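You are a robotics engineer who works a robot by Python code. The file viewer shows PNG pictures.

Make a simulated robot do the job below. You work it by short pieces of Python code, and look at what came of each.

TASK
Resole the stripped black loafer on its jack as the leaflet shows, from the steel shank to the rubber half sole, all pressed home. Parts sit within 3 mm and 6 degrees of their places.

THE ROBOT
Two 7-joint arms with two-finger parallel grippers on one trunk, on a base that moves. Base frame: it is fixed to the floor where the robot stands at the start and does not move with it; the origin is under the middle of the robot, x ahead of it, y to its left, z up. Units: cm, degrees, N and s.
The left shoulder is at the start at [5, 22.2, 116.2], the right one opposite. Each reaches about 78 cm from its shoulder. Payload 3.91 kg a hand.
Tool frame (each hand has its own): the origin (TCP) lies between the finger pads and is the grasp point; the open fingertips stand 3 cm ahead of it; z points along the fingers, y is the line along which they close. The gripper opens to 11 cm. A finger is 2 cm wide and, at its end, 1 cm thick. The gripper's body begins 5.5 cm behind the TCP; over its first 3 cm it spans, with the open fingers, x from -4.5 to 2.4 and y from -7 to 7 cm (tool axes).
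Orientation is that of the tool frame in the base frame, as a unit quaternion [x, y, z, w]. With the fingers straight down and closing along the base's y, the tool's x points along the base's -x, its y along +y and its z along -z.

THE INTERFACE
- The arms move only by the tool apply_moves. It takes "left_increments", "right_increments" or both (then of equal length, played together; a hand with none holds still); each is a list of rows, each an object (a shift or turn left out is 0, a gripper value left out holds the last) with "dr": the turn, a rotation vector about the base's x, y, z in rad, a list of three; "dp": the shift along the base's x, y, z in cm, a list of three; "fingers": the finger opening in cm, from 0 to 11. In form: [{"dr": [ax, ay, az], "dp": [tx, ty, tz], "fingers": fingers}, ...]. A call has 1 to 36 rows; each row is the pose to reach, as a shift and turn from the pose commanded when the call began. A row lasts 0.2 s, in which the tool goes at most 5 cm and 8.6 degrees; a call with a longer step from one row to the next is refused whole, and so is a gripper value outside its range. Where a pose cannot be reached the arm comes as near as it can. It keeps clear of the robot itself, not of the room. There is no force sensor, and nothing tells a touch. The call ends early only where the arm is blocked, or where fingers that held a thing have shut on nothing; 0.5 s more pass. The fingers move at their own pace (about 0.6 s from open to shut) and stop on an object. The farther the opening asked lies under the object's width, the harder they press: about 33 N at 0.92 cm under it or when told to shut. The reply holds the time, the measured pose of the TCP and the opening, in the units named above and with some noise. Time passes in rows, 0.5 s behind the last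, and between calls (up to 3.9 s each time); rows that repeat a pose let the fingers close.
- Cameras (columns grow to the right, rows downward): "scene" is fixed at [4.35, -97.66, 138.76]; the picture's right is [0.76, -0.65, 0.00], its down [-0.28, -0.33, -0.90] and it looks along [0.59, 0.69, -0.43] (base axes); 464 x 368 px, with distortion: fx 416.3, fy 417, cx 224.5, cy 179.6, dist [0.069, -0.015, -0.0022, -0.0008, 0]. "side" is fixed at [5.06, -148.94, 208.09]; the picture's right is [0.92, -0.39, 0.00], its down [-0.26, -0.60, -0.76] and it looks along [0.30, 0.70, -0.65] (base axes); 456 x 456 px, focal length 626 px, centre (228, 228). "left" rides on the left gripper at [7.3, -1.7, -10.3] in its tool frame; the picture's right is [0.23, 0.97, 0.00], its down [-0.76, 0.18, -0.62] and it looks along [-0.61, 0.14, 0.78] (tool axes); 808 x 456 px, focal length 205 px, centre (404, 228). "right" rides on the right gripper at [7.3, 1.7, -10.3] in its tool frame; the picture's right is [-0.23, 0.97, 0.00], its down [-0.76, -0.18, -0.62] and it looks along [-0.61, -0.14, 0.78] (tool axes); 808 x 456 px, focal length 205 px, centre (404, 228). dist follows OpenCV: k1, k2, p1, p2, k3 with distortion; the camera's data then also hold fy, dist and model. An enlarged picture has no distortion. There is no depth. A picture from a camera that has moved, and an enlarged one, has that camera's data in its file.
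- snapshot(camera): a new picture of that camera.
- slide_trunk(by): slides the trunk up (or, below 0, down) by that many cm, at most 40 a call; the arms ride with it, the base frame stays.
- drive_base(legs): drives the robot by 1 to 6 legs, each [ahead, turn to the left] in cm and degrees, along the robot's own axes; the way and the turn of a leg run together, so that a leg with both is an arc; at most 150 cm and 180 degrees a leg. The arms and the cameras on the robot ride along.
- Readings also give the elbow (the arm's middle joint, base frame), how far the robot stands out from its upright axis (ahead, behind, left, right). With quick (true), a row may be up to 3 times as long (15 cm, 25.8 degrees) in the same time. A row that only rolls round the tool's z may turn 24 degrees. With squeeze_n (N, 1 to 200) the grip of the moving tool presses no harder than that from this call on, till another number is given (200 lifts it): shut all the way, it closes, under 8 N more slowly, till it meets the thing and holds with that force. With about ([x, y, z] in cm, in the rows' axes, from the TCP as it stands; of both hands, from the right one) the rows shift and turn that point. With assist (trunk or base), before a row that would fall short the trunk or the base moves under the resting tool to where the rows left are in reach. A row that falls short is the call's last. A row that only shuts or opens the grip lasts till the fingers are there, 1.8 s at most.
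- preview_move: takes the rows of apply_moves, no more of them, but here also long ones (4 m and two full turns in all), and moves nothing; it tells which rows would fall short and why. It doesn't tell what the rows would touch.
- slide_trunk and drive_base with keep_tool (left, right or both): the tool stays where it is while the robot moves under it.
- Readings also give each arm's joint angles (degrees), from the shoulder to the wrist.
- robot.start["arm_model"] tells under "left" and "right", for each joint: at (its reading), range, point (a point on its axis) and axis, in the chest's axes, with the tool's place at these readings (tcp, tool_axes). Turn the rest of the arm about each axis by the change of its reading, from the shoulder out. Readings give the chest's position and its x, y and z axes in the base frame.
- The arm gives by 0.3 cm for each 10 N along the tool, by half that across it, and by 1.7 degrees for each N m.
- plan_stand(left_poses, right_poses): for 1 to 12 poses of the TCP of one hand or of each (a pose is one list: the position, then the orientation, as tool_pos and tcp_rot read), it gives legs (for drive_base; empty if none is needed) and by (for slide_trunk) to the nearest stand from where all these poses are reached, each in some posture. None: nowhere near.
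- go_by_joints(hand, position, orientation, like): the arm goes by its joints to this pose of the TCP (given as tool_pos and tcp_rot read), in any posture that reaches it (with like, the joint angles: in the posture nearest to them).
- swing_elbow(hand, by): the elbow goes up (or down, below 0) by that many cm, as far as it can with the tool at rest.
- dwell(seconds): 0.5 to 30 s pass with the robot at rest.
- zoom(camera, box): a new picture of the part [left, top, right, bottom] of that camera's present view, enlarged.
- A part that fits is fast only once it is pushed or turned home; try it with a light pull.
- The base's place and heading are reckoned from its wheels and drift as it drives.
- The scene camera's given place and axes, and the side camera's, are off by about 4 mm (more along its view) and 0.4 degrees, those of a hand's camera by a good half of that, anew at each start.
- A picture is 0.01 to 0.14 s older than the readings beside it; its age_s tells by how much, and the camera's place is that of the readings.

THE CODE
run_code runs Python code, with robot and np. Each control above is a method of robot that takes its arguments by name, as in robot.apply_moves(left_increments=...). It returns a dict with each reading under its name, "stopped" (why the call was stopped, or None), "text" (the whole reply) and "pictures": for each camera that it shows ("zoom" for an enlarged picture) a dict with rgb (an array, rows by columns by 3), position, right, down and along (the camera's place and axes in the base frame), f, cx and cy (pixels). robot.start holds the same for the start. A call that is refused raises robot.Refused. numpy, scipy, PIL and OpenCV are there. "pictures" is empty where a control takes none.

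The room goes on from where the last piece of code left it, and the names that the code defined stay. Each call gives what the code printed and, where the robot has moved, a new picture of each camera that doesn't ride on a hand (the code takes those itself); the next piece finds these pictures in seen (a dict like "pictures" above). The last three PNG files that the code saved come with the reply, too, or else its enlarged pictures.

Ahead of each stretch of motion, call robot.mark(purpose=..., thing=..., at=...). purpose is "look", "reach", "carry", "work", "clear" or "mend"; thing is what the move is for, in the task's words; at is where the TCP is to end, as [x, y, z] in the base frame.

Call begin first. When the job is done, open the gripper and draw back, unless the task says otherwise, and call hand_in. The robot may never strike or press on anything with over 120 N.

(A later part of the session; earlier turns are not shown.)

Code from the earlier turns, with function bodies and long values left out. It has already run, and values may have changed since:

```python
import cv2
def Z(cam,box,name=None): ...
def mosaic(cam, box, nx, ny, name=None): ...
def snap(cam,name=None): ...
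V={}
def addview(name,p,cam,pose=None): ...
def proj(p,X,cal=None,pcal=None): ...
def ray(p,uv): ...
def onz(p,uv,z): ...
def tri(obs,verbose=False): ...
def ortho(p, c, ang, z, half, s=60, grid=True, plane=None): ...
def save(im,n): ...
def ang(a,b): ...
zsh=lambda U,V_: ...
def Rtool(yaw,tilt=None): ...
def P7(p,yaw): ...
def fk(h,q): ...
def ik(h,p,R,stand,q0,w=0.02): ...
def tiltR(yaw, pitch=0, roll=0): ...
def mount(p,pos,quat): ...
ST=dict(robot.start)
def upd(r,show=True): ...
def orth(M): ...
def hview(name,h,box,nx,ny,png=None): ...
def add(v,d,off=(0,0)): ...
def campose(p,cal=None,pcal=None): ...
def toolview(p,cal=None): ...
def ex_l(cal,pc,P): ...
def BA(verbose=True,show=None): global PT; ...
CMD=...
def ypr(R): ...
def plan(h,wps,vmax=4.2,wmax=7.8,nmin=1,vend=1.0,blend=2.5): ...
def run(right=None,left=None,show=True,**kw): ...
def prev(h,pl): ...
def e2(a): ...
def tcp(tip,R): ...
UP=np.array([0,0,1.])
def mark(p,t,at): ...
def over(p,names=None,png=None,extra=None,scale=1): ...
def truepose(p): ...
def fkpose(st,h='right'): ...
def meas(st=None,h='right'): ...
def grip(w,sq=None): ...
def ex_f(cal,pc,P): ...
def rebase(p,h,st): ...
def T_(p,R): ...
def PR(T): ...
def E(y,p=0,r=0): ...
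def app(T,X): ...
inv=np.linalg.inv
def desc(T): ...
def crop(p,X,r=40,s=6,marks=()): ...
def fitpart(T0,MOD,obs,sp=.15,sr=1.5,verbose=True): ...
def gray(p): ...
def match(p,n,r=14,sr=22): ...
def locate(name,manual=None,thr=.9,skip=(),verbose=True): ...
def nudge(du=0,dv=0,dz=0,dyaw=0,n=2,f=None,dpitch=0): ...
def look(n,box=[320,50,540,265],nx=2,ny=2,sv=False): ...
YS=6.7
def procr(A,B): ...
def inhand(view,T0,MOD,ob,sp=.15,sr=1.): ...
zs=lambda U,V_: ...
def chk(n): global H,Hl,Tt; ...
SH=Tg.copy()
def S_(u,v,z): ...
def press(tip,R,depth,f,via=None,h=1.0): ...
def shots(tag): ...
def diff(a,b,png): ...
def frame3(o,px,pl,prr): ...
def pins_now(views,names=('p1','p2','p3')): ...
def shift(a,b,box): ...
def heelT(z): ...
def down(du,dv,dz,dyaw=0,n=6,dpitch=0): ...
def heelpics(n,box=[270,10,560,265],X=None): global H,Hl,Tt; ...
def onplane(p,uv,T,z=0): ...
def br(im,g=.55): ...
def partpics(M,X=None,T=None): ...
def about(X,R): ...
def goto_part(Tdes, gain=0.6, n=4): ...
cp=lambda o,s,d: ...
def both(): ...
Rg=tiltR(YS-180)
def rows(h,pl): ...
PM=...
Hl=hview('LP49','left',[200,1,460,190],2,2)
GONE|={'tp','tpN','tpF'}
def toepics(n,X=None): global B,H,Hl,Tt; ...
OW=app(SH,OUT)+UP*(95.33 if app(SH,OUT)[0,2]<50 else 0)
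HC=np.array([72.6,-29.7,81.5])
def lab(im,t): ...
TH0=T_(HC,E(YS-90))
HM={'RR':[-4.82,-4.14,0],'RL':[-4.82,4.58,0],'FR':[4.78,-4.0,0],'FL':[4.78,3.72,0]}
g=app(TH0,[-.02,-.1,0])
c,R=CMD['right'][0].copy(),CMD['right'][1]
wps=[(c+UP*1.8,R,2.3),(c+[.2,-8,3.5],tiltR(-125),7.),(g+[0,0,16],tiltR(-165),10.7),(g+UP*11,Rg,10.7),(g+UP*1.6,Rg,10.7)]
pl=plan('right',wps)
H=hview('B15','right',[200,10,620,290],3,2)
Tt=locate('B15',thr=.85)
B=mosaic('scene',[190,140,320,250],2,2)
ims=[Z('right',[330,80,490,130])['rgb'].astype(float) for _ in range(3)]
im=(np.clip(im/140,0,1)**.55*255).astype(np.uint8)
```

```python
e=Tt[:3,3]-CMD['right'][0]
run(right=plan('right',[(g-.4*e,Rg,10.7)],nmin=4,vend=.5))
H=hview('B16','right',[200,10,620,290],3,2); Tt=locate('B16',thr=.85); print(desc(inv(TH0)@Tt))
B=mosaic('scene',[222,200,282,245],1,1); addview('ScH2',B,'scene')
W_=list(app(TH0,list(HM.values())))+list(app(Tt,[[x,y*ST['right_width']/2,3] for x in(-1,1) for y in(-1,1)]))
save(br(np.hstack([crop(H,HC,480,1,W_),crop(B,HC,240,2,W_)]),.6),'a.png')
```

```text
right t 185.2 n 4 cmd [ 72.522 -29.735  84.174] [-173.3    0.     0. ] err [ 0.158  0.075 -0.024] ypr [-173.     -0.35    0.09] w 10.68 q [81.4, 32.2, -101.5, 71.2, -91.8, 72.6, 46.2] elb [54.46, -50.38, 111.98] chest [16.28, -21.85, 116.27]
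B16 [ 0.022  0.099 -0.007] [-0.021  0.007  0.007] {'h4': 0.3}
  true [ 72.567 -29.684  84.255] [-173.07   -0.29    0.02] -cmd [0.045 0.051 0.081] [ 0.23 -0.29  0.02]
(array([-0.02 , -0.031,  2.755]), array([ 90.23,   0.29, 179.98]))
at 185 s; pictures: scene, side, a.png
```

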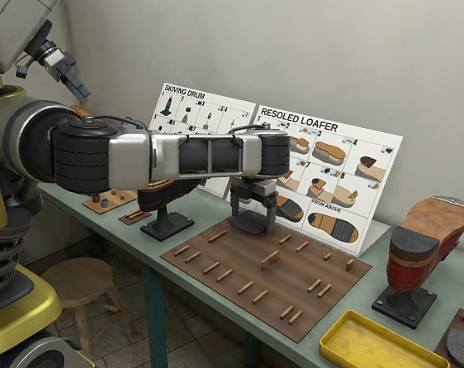

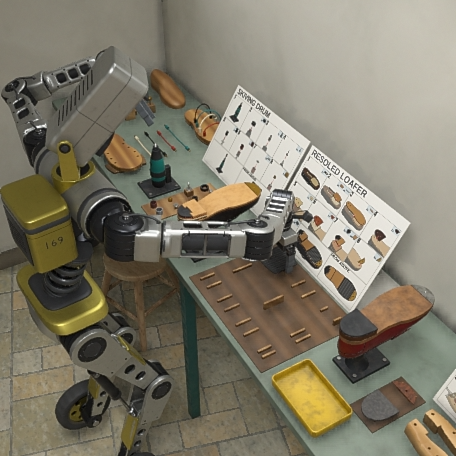

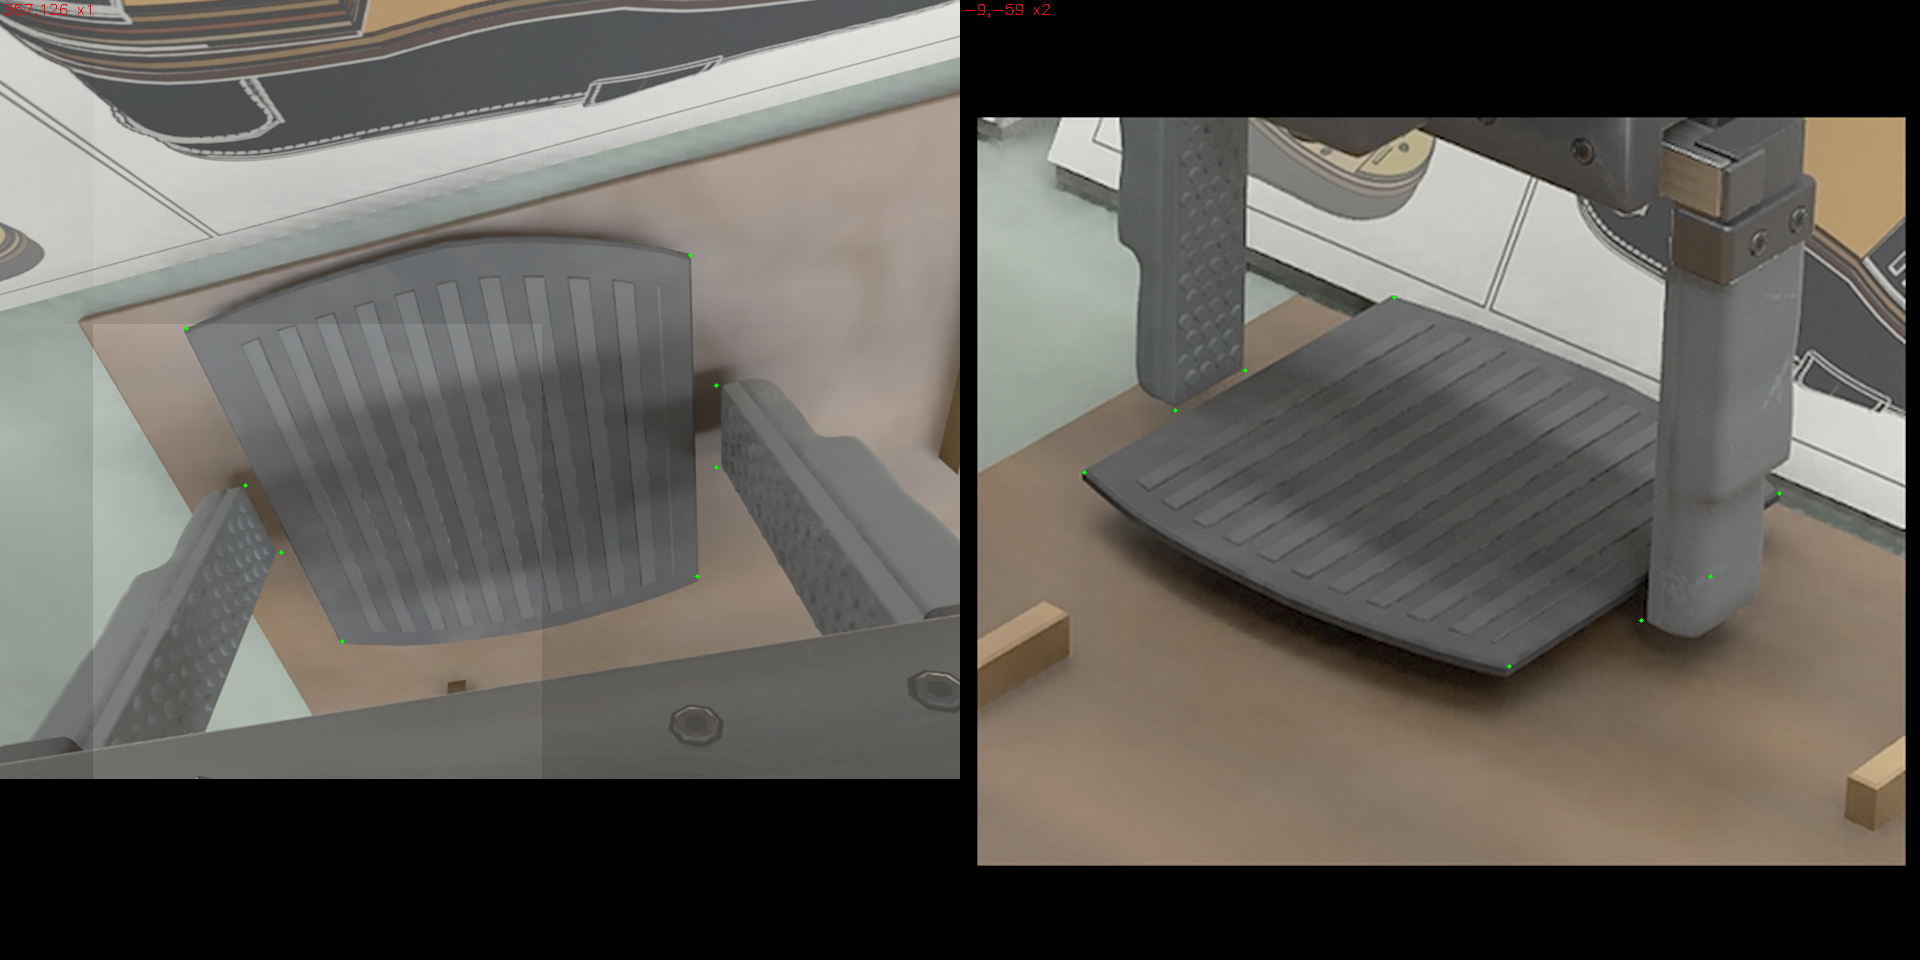

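```python
grip(0,20)
GONE|={'h1','h3','h4'}
H=hview('B17','right',[200,10,620,290],3,2); Tt=T_(*truepose(H)); print(desc(inv(TH0)@Tt))
B=mosaic('scene',[222,200,282,245],1,1); addview('ScH2',B,'scene')
W_=list(app(TH0,list(HM.values())))
save(br(np.hstack([crop(H,HC,320,2,W_)[160:1120,:1200],crop(B,HC,240,2,W_)[:,100:880]]),.6),'a.png')
```

```text
grip 186.0 None 9.58 err [0.091 0.092 0.001]
(array([-0.055,  0.019,  2.674]), array([ 90.26,   0.27, 179.99]))
at 186 s; pictures: scene, side, a.png
```

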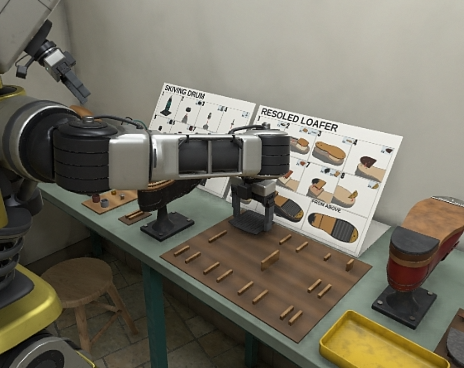

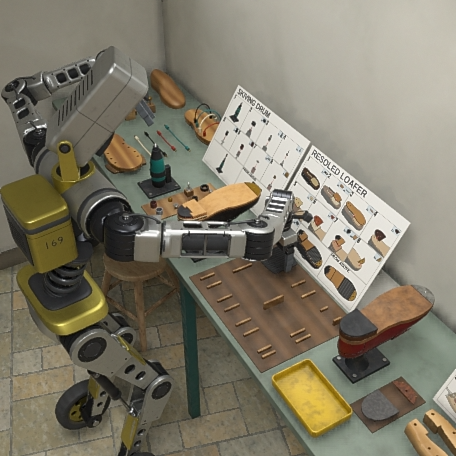

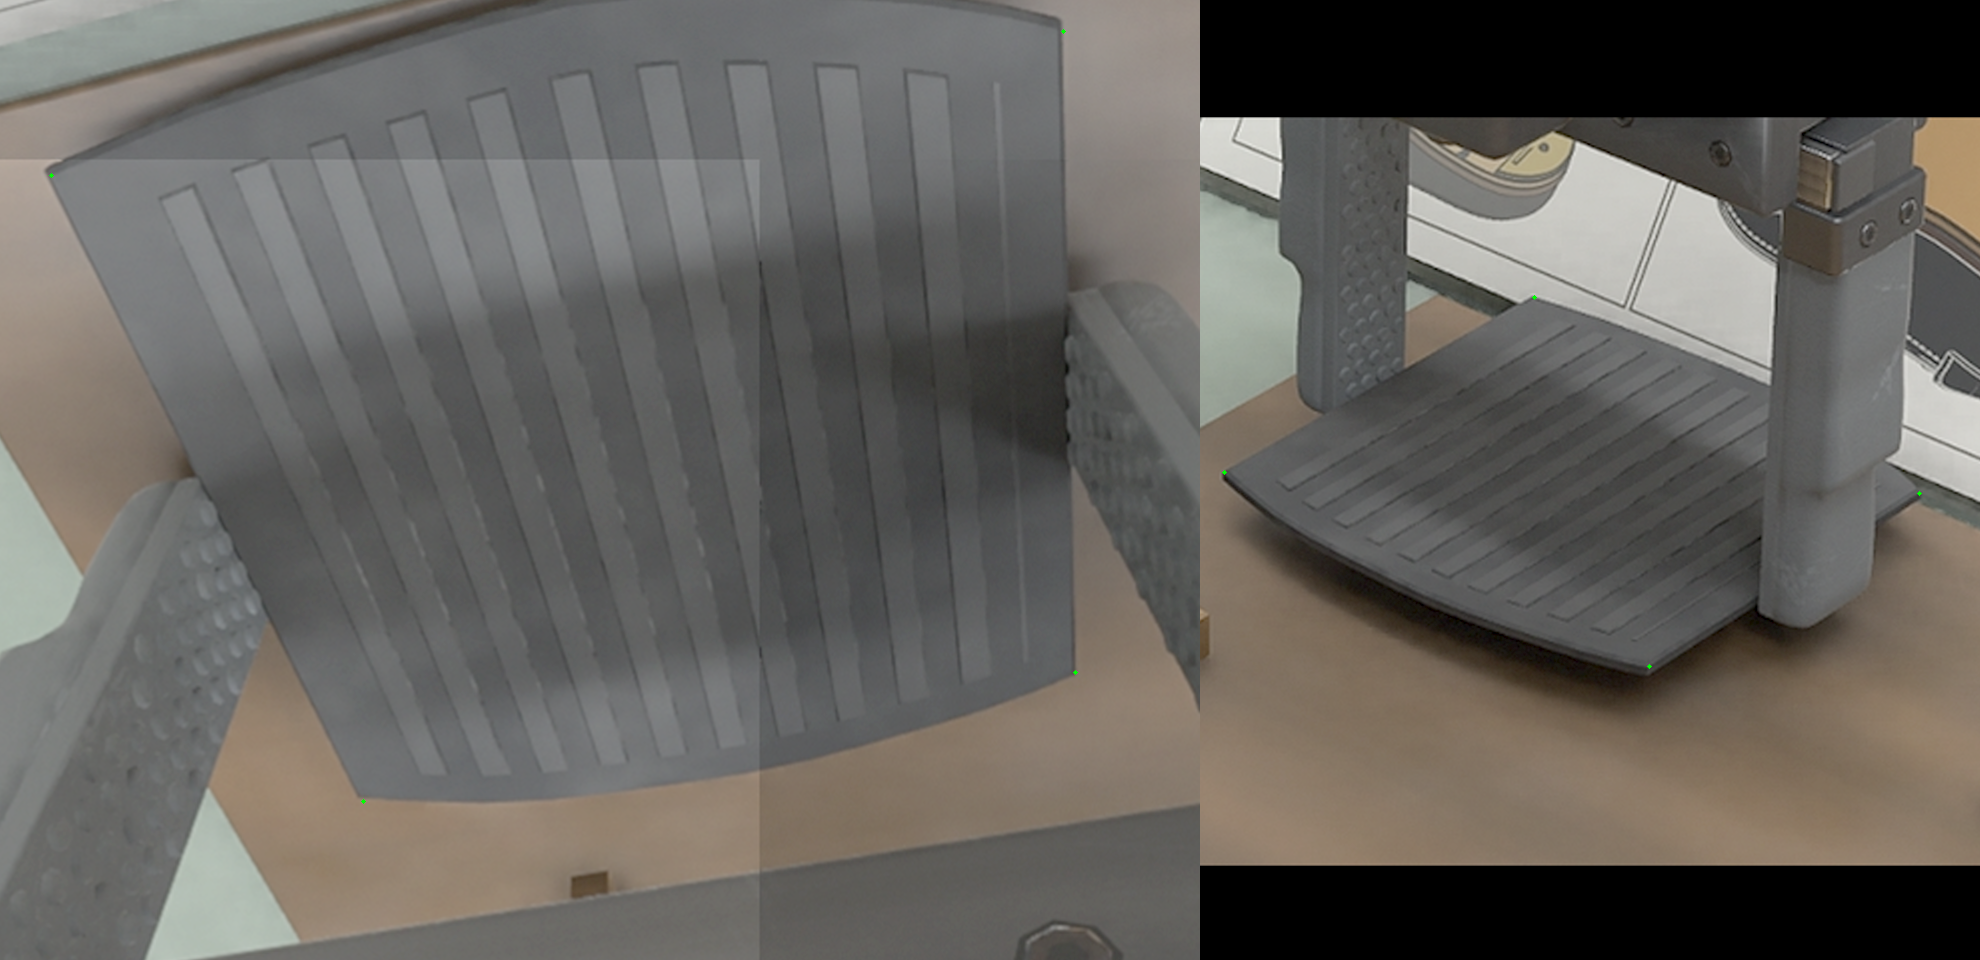

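```python
o=np.round(proj(H,HC))-320+[0,80]
ob=cp(o,2,dict(RL=(47,173),FL=(1061,22),FR=(1076,672),RR=(360,797)))
Tin=inhand('B17',inv(Tt)@TH0,HM,ob,.06,.4); print(desc(Tin))
Tg=T_(S_(17.34,-.155,97.15),E(YS))
Tpl=Tg@T_([0,0,.25],E(0,-2.0,0))
p,R=PR(Tpl@inv(Tin)); print(p,ypr(R)); print(app(inv(SH),app(Tpl,list(HM.values()))))
c=CMD['right'][0]
wps=[(c+[-.2,0,3],Rg),(c+[-1,0,14],tiltR(-168)),(c+[-2.5,3,19],tiltR(-145)),(p+[.4,-1.5,3],E(-6)*R),(p+UP*.9,R)]
pl=plan('right',wps); prev('right',pl)
for a,b,f in pl[5::2]: print(app(inv(SH),app(T_(a,b)@Tin,list(HM.values())))[:2].round(1).tolist())
mark('carry','rubber half sole',p); run(right=pl)
def solepics(n):
    global H,Hl,Tt,B
    H=hview('A%d'%n,'right',[200,10,620,290],3,2); Hl=hview('LP%d'%n,'left',[270,90,400,215],2,2)
    Tt=locate('A%d'%n,thr=.88,skip=('tbFL',)); locate('LP%d'%n,thr=.85,verbose=False)
    B=mosaic('scene',[160,130,232,185],2,1); addview('ScS',B,'scene'); X=S_(18.5,0,97)
    print(desc(inv(Tg)@Tt@Tin))
    save(br(np.hstack([crop(B,X,160,3),crop(Hl,X,240,2)]),.7),'b.png')
    W_=list(app(Tt@Tin,list(HM.values())))+list(OW)+list(app(TPg,list(PM.values())))
    save(br(crop(H,X,450,2,W_)[300:1400],.7),'a.png')
TPg=T_(np.r_[PT['p3'][:2]-.05*e2(YS+90)[:2],97.25],E(YS))
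solepics(59)
```

```text
fit d [-0.02  0.06  0.01 -0.04 -0.25  0.18] sd [0.01 0.02 0.03 0.26 0.32 0.14] res [-0.2 -0.8 -0.   1.1 -0.1 -1.   0.8  0.9]
(array([0.055, 0.036, 2.661]), array([  90.08,    0.23, -179.77]))
[ 65.712 -14.546 100.059] [-83.228  -0.23    1.768]
[[12.523 -4.295 97.232]
 [12.523  4.425 97.232]
 [22.117 -4.155 97.567]
 [22.117  3.565 97.567]]
17 every row is in reach
[[15.2, -10.9, 98.4], [23.4, -8.1, 98.4]]
[[13.7, -10.0, 100.4], [21.0, -5.1, 100.5]]
[[12.8, -8.6, 100.4], [18.4, -1.9, 100.4]]
[[12.3, -7.2, 100.3], [16.0, 0.7, 100.3]]
[[12.3, -5.8, 100.2], [13.8, 2.8, 100.2]]
[[12.5, -4.6, 98.7], [12.7, 4.1, 98.7]]
right t 189.9 n 17 cmd [ 65.712 -14.546 100.959] [-83.23  -0.23   1.77] err [-0.032 -0.024  0.051] ypr [-83.03  -0.1    1.62] w 9.58 q [95.6, 15.7, -91.8, 77.8, -86.2, 90.4, -21.8] elb [55.62, -41.94, 119.26] chest [16.25, -21.89, 116.51]
A59 [0.028 0.029 0.021] [-0.006  0.026 -0.022] {'boltNL': 1.3, 'tbNL': 0.7}
  true [ 65.716 -14.58  100.972] [-83.04  -0.11   1.62] -cmd [ 0.004 -0.035  0.013] [ 0.18  0.12 -0.15]
(array([-0.007, -0.029,  1.163]), array([ 0.18, -1.85,  0.12]))
at 190 s; pictures: scene, side, b.png, a.png
```

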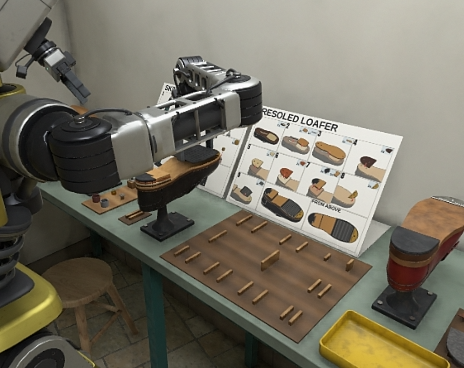

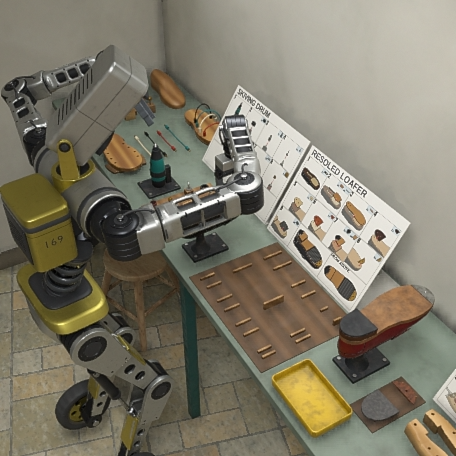

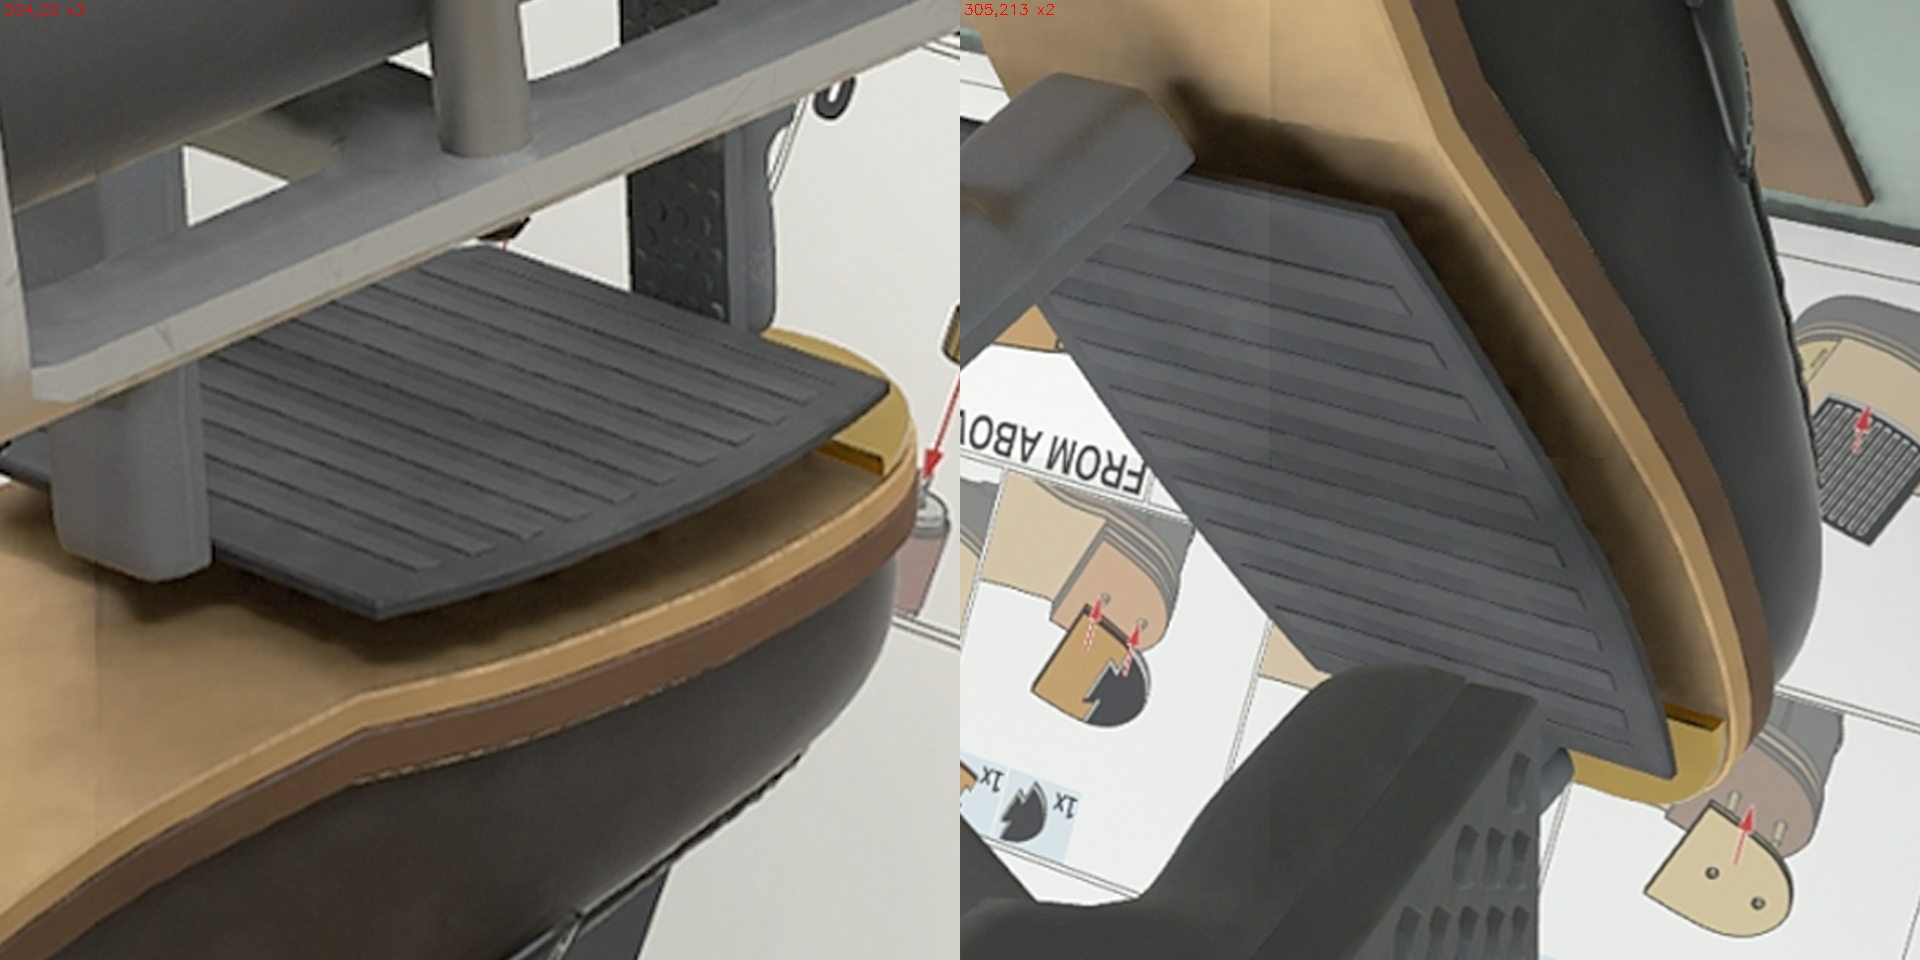

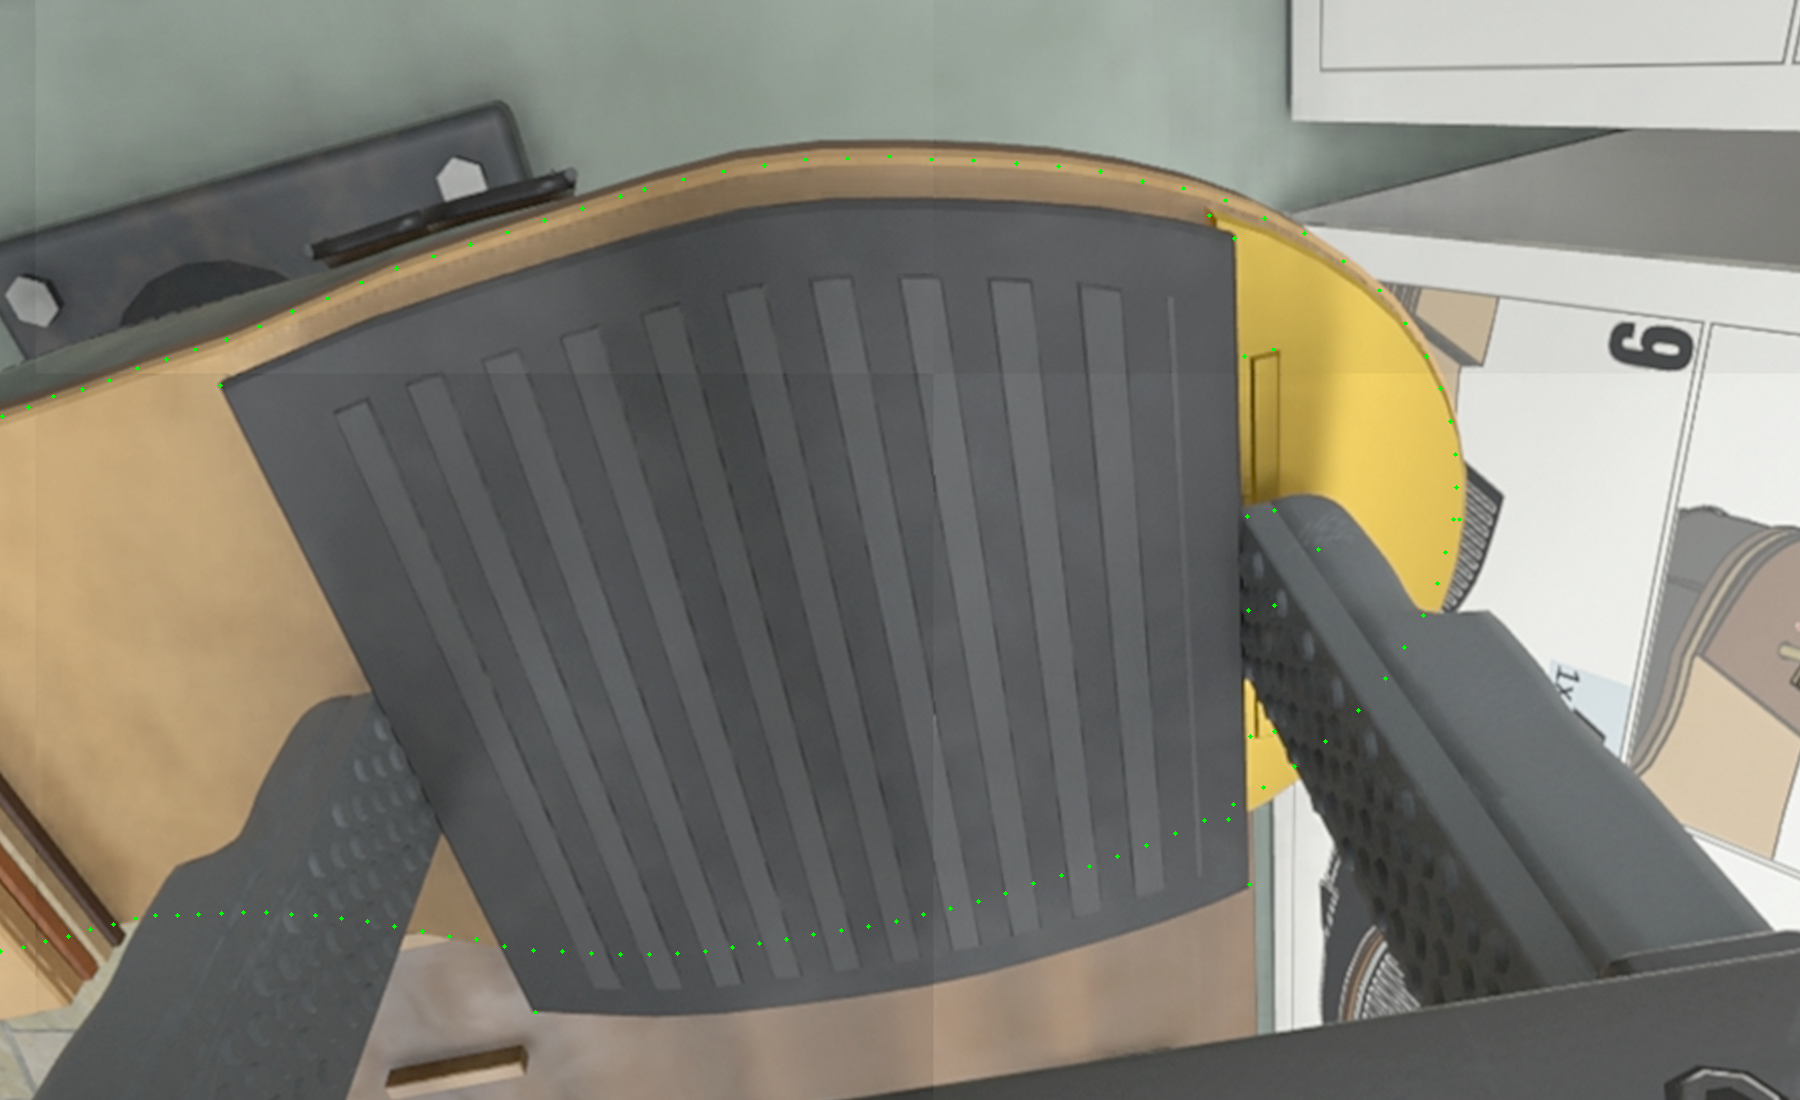

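```python
down(.0,0,-.9,n=5)
solepics(60)
```

```text
right t 191.2 n 5 cmd [ 65.712 -14.546 100.059] [-83.23  -0.23   1.77] err [-0.082 -0.004  0.111] ypr [-83.19  -0.11   1.78] w 9.58 q [94.9, 15.7, -92.2, 78.0, -86.8, 89.6, -21.6] elb [55.82, -41.66, 119.0] chest [16.24, -21.89, 116.51]
A60 [-0.002  0.013 -0.013] [ 0.014  0.003 -0.031] {'boltNL': 1.5, 'tbNL': 1.0}
  true [ 65.647 -14.502 100.188] [-83.15  -0.1    1.71] -cmd [-0.065  0.044  0.129] [ 0.08  0.13 -0.06]
(array([-0.062,  0.057,  0.379]), array([ 0.08, -1.94,  0.13]))
at 191 s; pictures: scene, side, b.png, a.png
```

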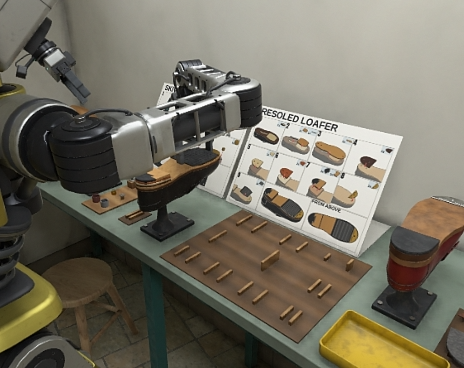

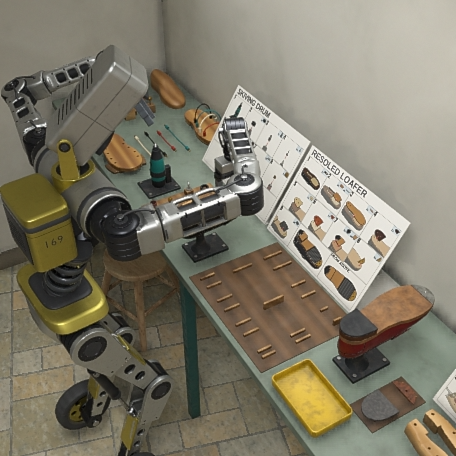

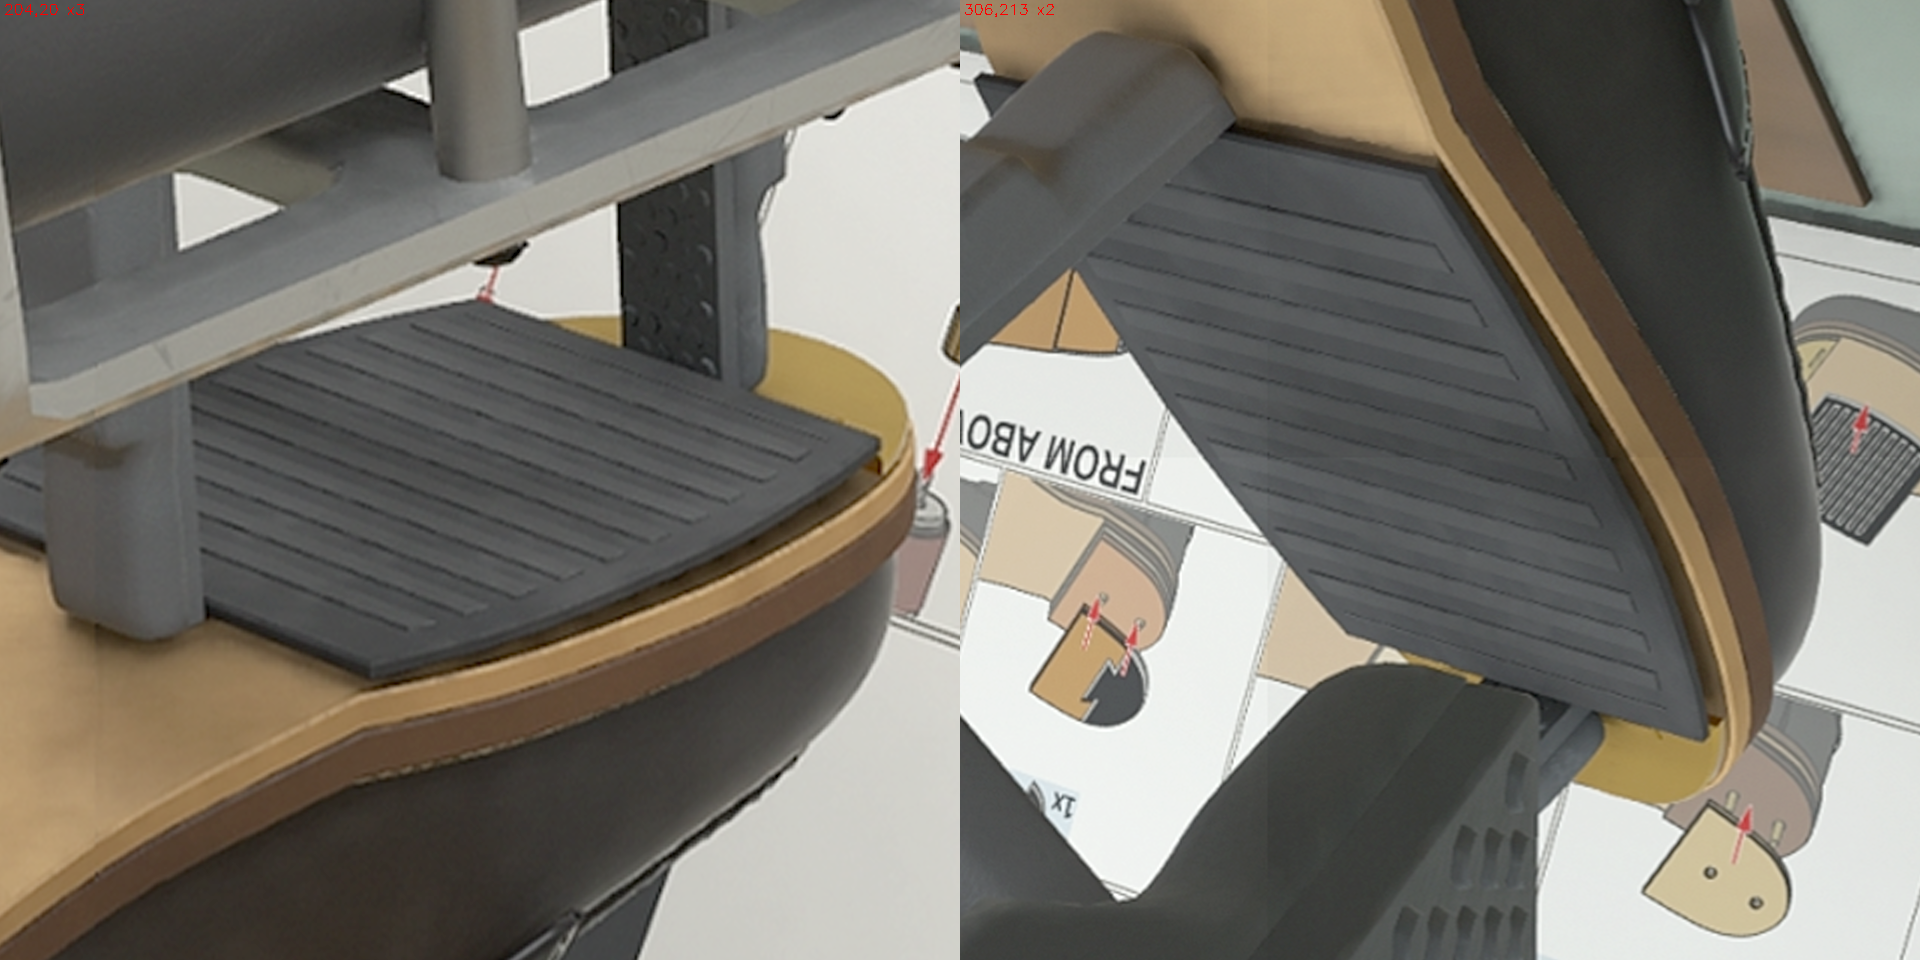

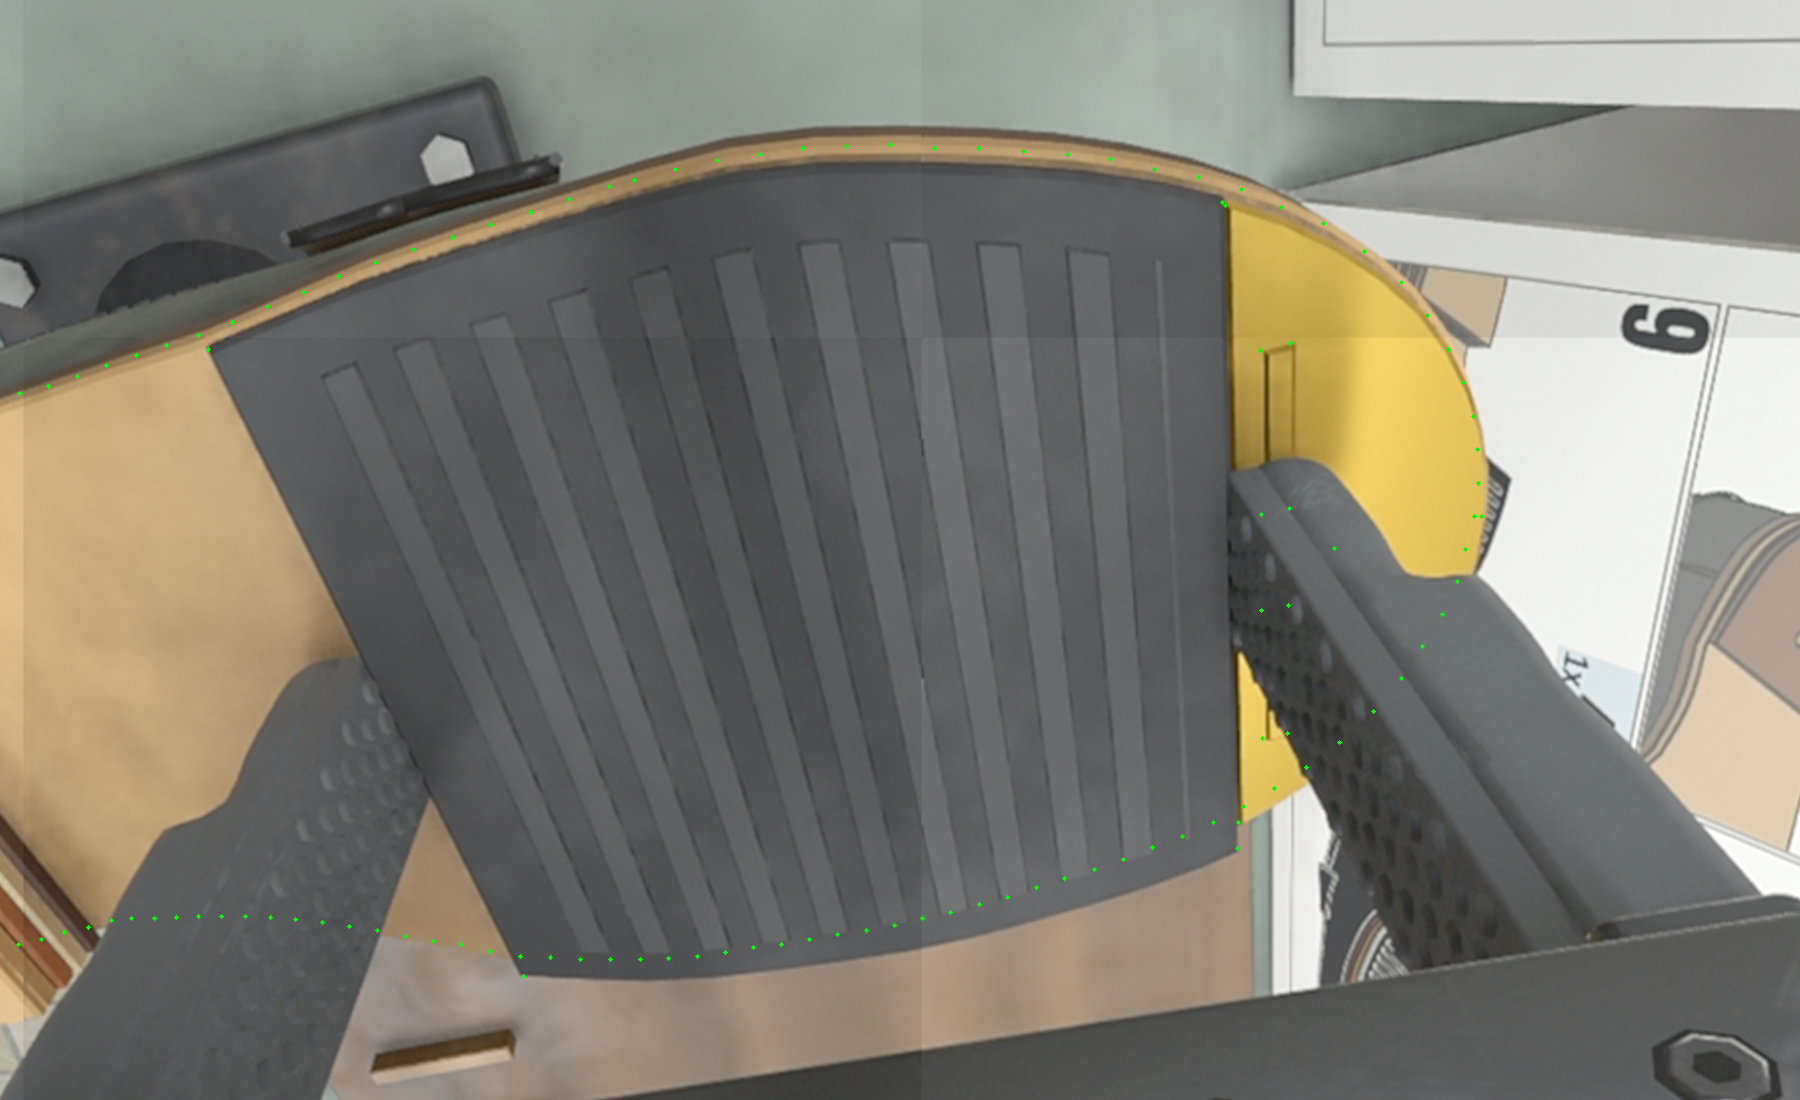

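```python
c,R=CMD['right'][0].copy(),CMD['right'][1]; d=.06*e2(YS)-.08*e2(YS+90)
run(right=[(c+d+UP*.03,R,0.),(c+d+UP*.03,R,0.)])
solepics(61)
```

```text
right t 191.7 n 2 cmd [ 65.781 -14.618 100.089] [-83.23  -0.23   1.77] err [-0.041  0.088 -0.029] ypr [-83.19  -0.1    1.62] w 9.58 q [94.9, 15.7, -92.2, 77.9, -86.8, 89.6, -21.8] elb [55.82, -41.66, 119.0] chest [16.25, -21.89, 116.51]
A61 [0.013 0.063 0.018] [-0.014  0.019 -0.039] {'boltNL': 1.5, 'tbNL': 0.9}
  true [ 65.743 -14.564 100.145] [-83.11  -0.1    1.59] -cmd [-0.038  0.054  0.056] [ 0.12  0.13 -0.18]
(array([ 0.02 , -0.016,  0.336]), array([ 0.11, -1.82,  0.13]))
at 192 s; pictures: scene, side, b.png, a.png
```

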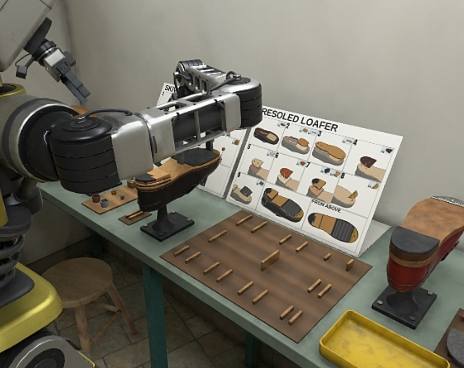

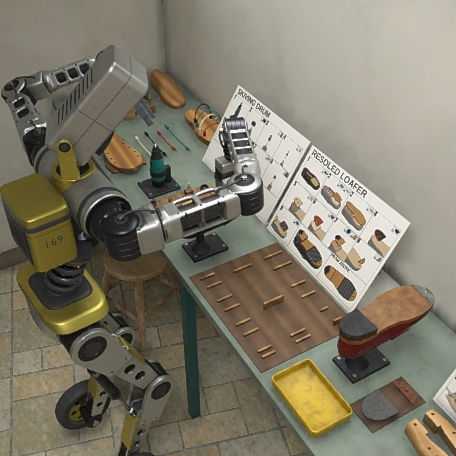

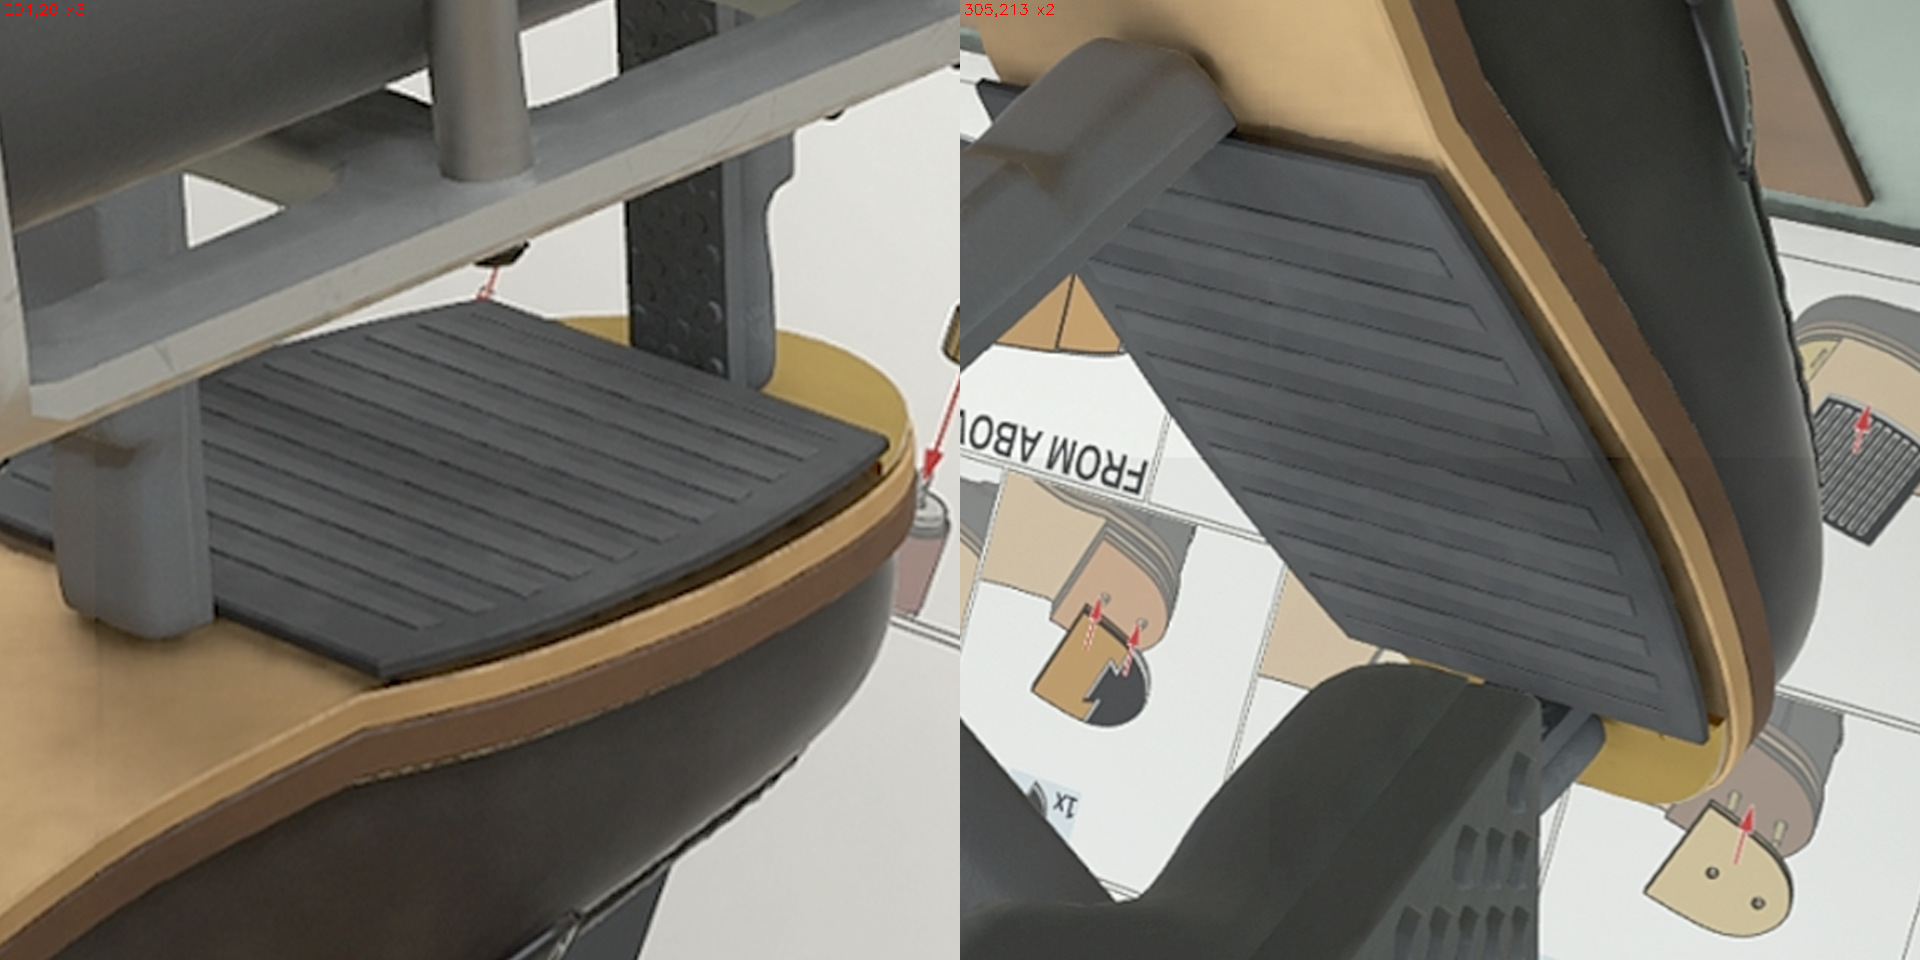

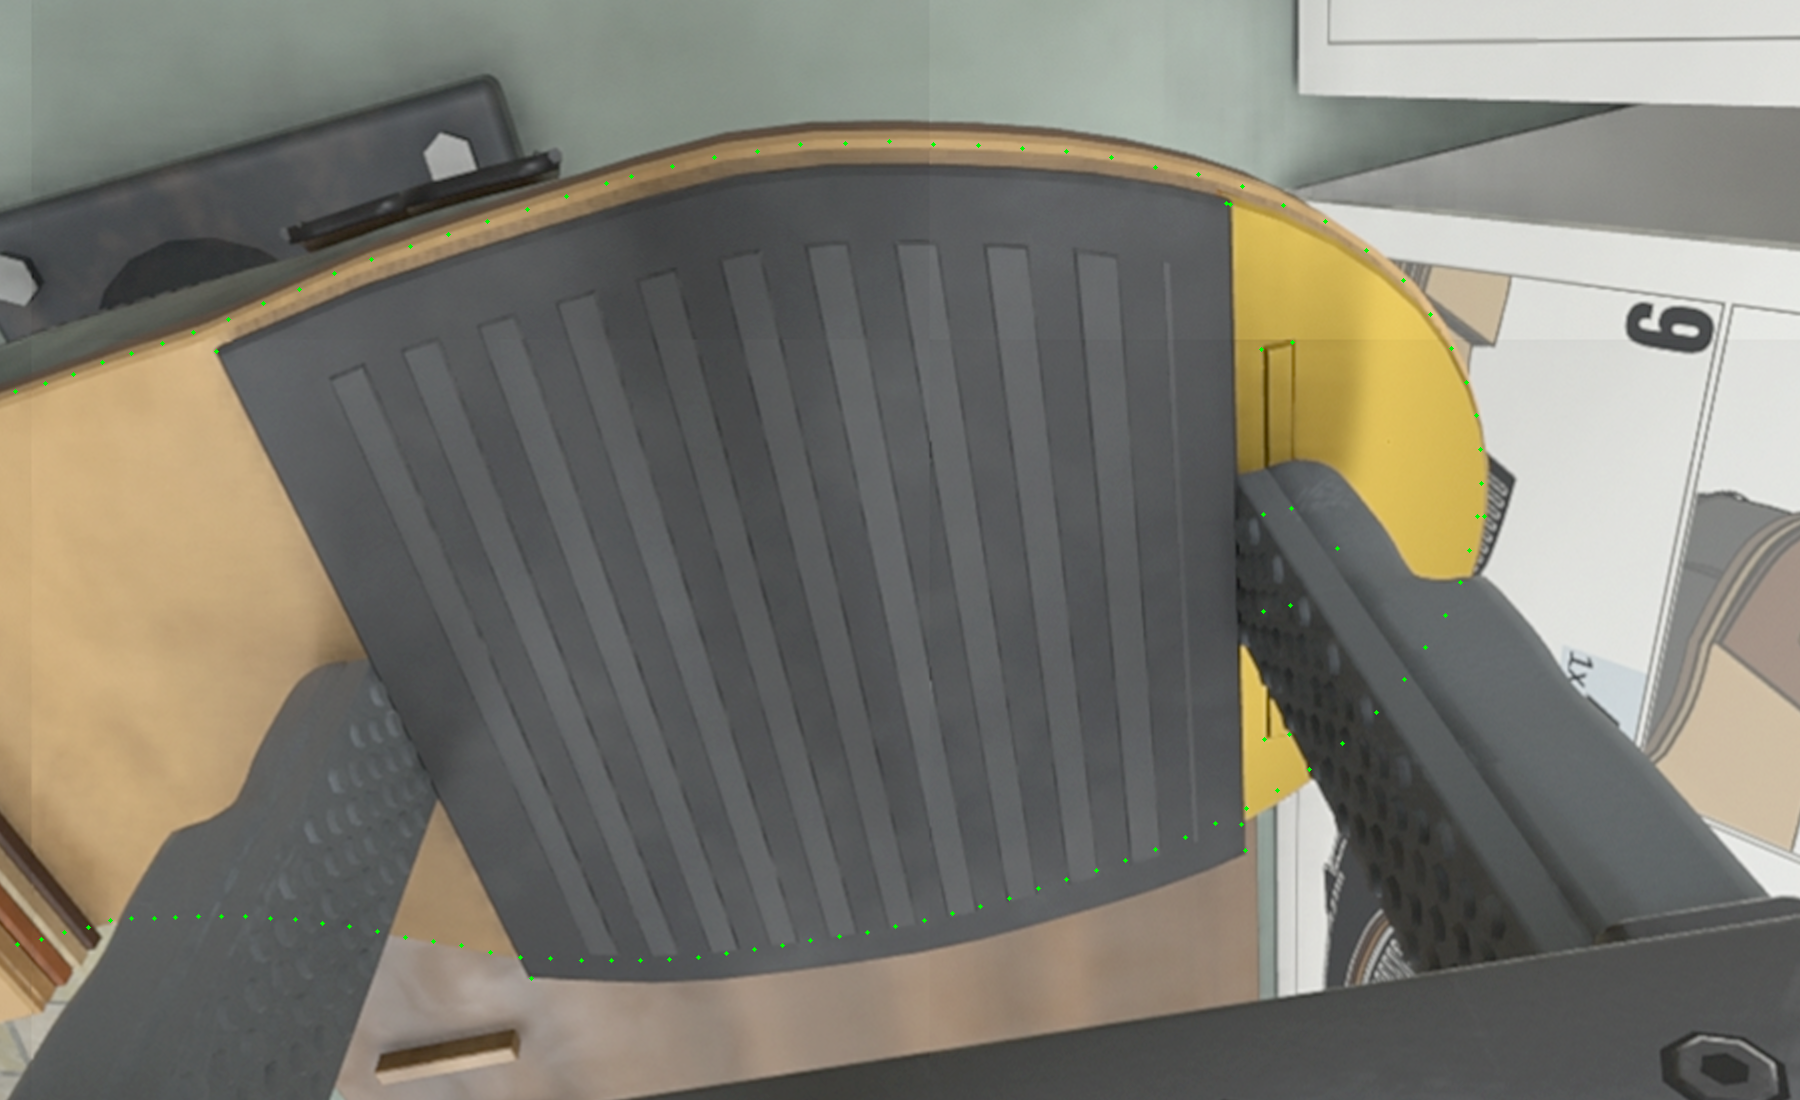

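```python
c,R=CMD['right'][0].copy(),CMD['right'][1]; R0_=tiltR(YS-90)
grip(10.2)
mark('work','rubber half sole',[c[0],c[1],99.0])
run(right=plan('right',[(c+UP*1.0,R0_,10.2)],nmin=3))
solepics(62)
save(br(ortho(H,S_(17.34,0,0),YS,97.15,(-7,8.5,-6,6),110),.7),'a.png')
```

```text
grip 192.3 None 10.15 err [-0.018  0.08   0.031]
right t 193.2 n 3 cmd [ 65.781 -14.618 101.089] [-83.3   0.    0. ] err [0.069 0.158 0.111] ypr [-83.19   0.09  -0.08] w 10.15 q [95.5, 15.2, -91.3, 75.7, -84.8, 91.5, -23.2] elb [55.57, -41.69, 119.28] chest [16.25, -21.89, 116.51]
A62 [0.007 0.067 0.044] [-0.027  0.025 -0.042] {'boltNL': 1.2, 'tbNL': 1.0}
  true [ 65.857 -14.588 101.198] [-83.15   0.    -0.1 ] -cmd [0.076 0.03  0.109] [ 0.15  0.   -0.1 ]
(array([ 0.053, -0.048,  1.387]), array([ 0.07, -0.14,  0.23]))
at 193 s; pictures: scene, side, b.png, a.png
```

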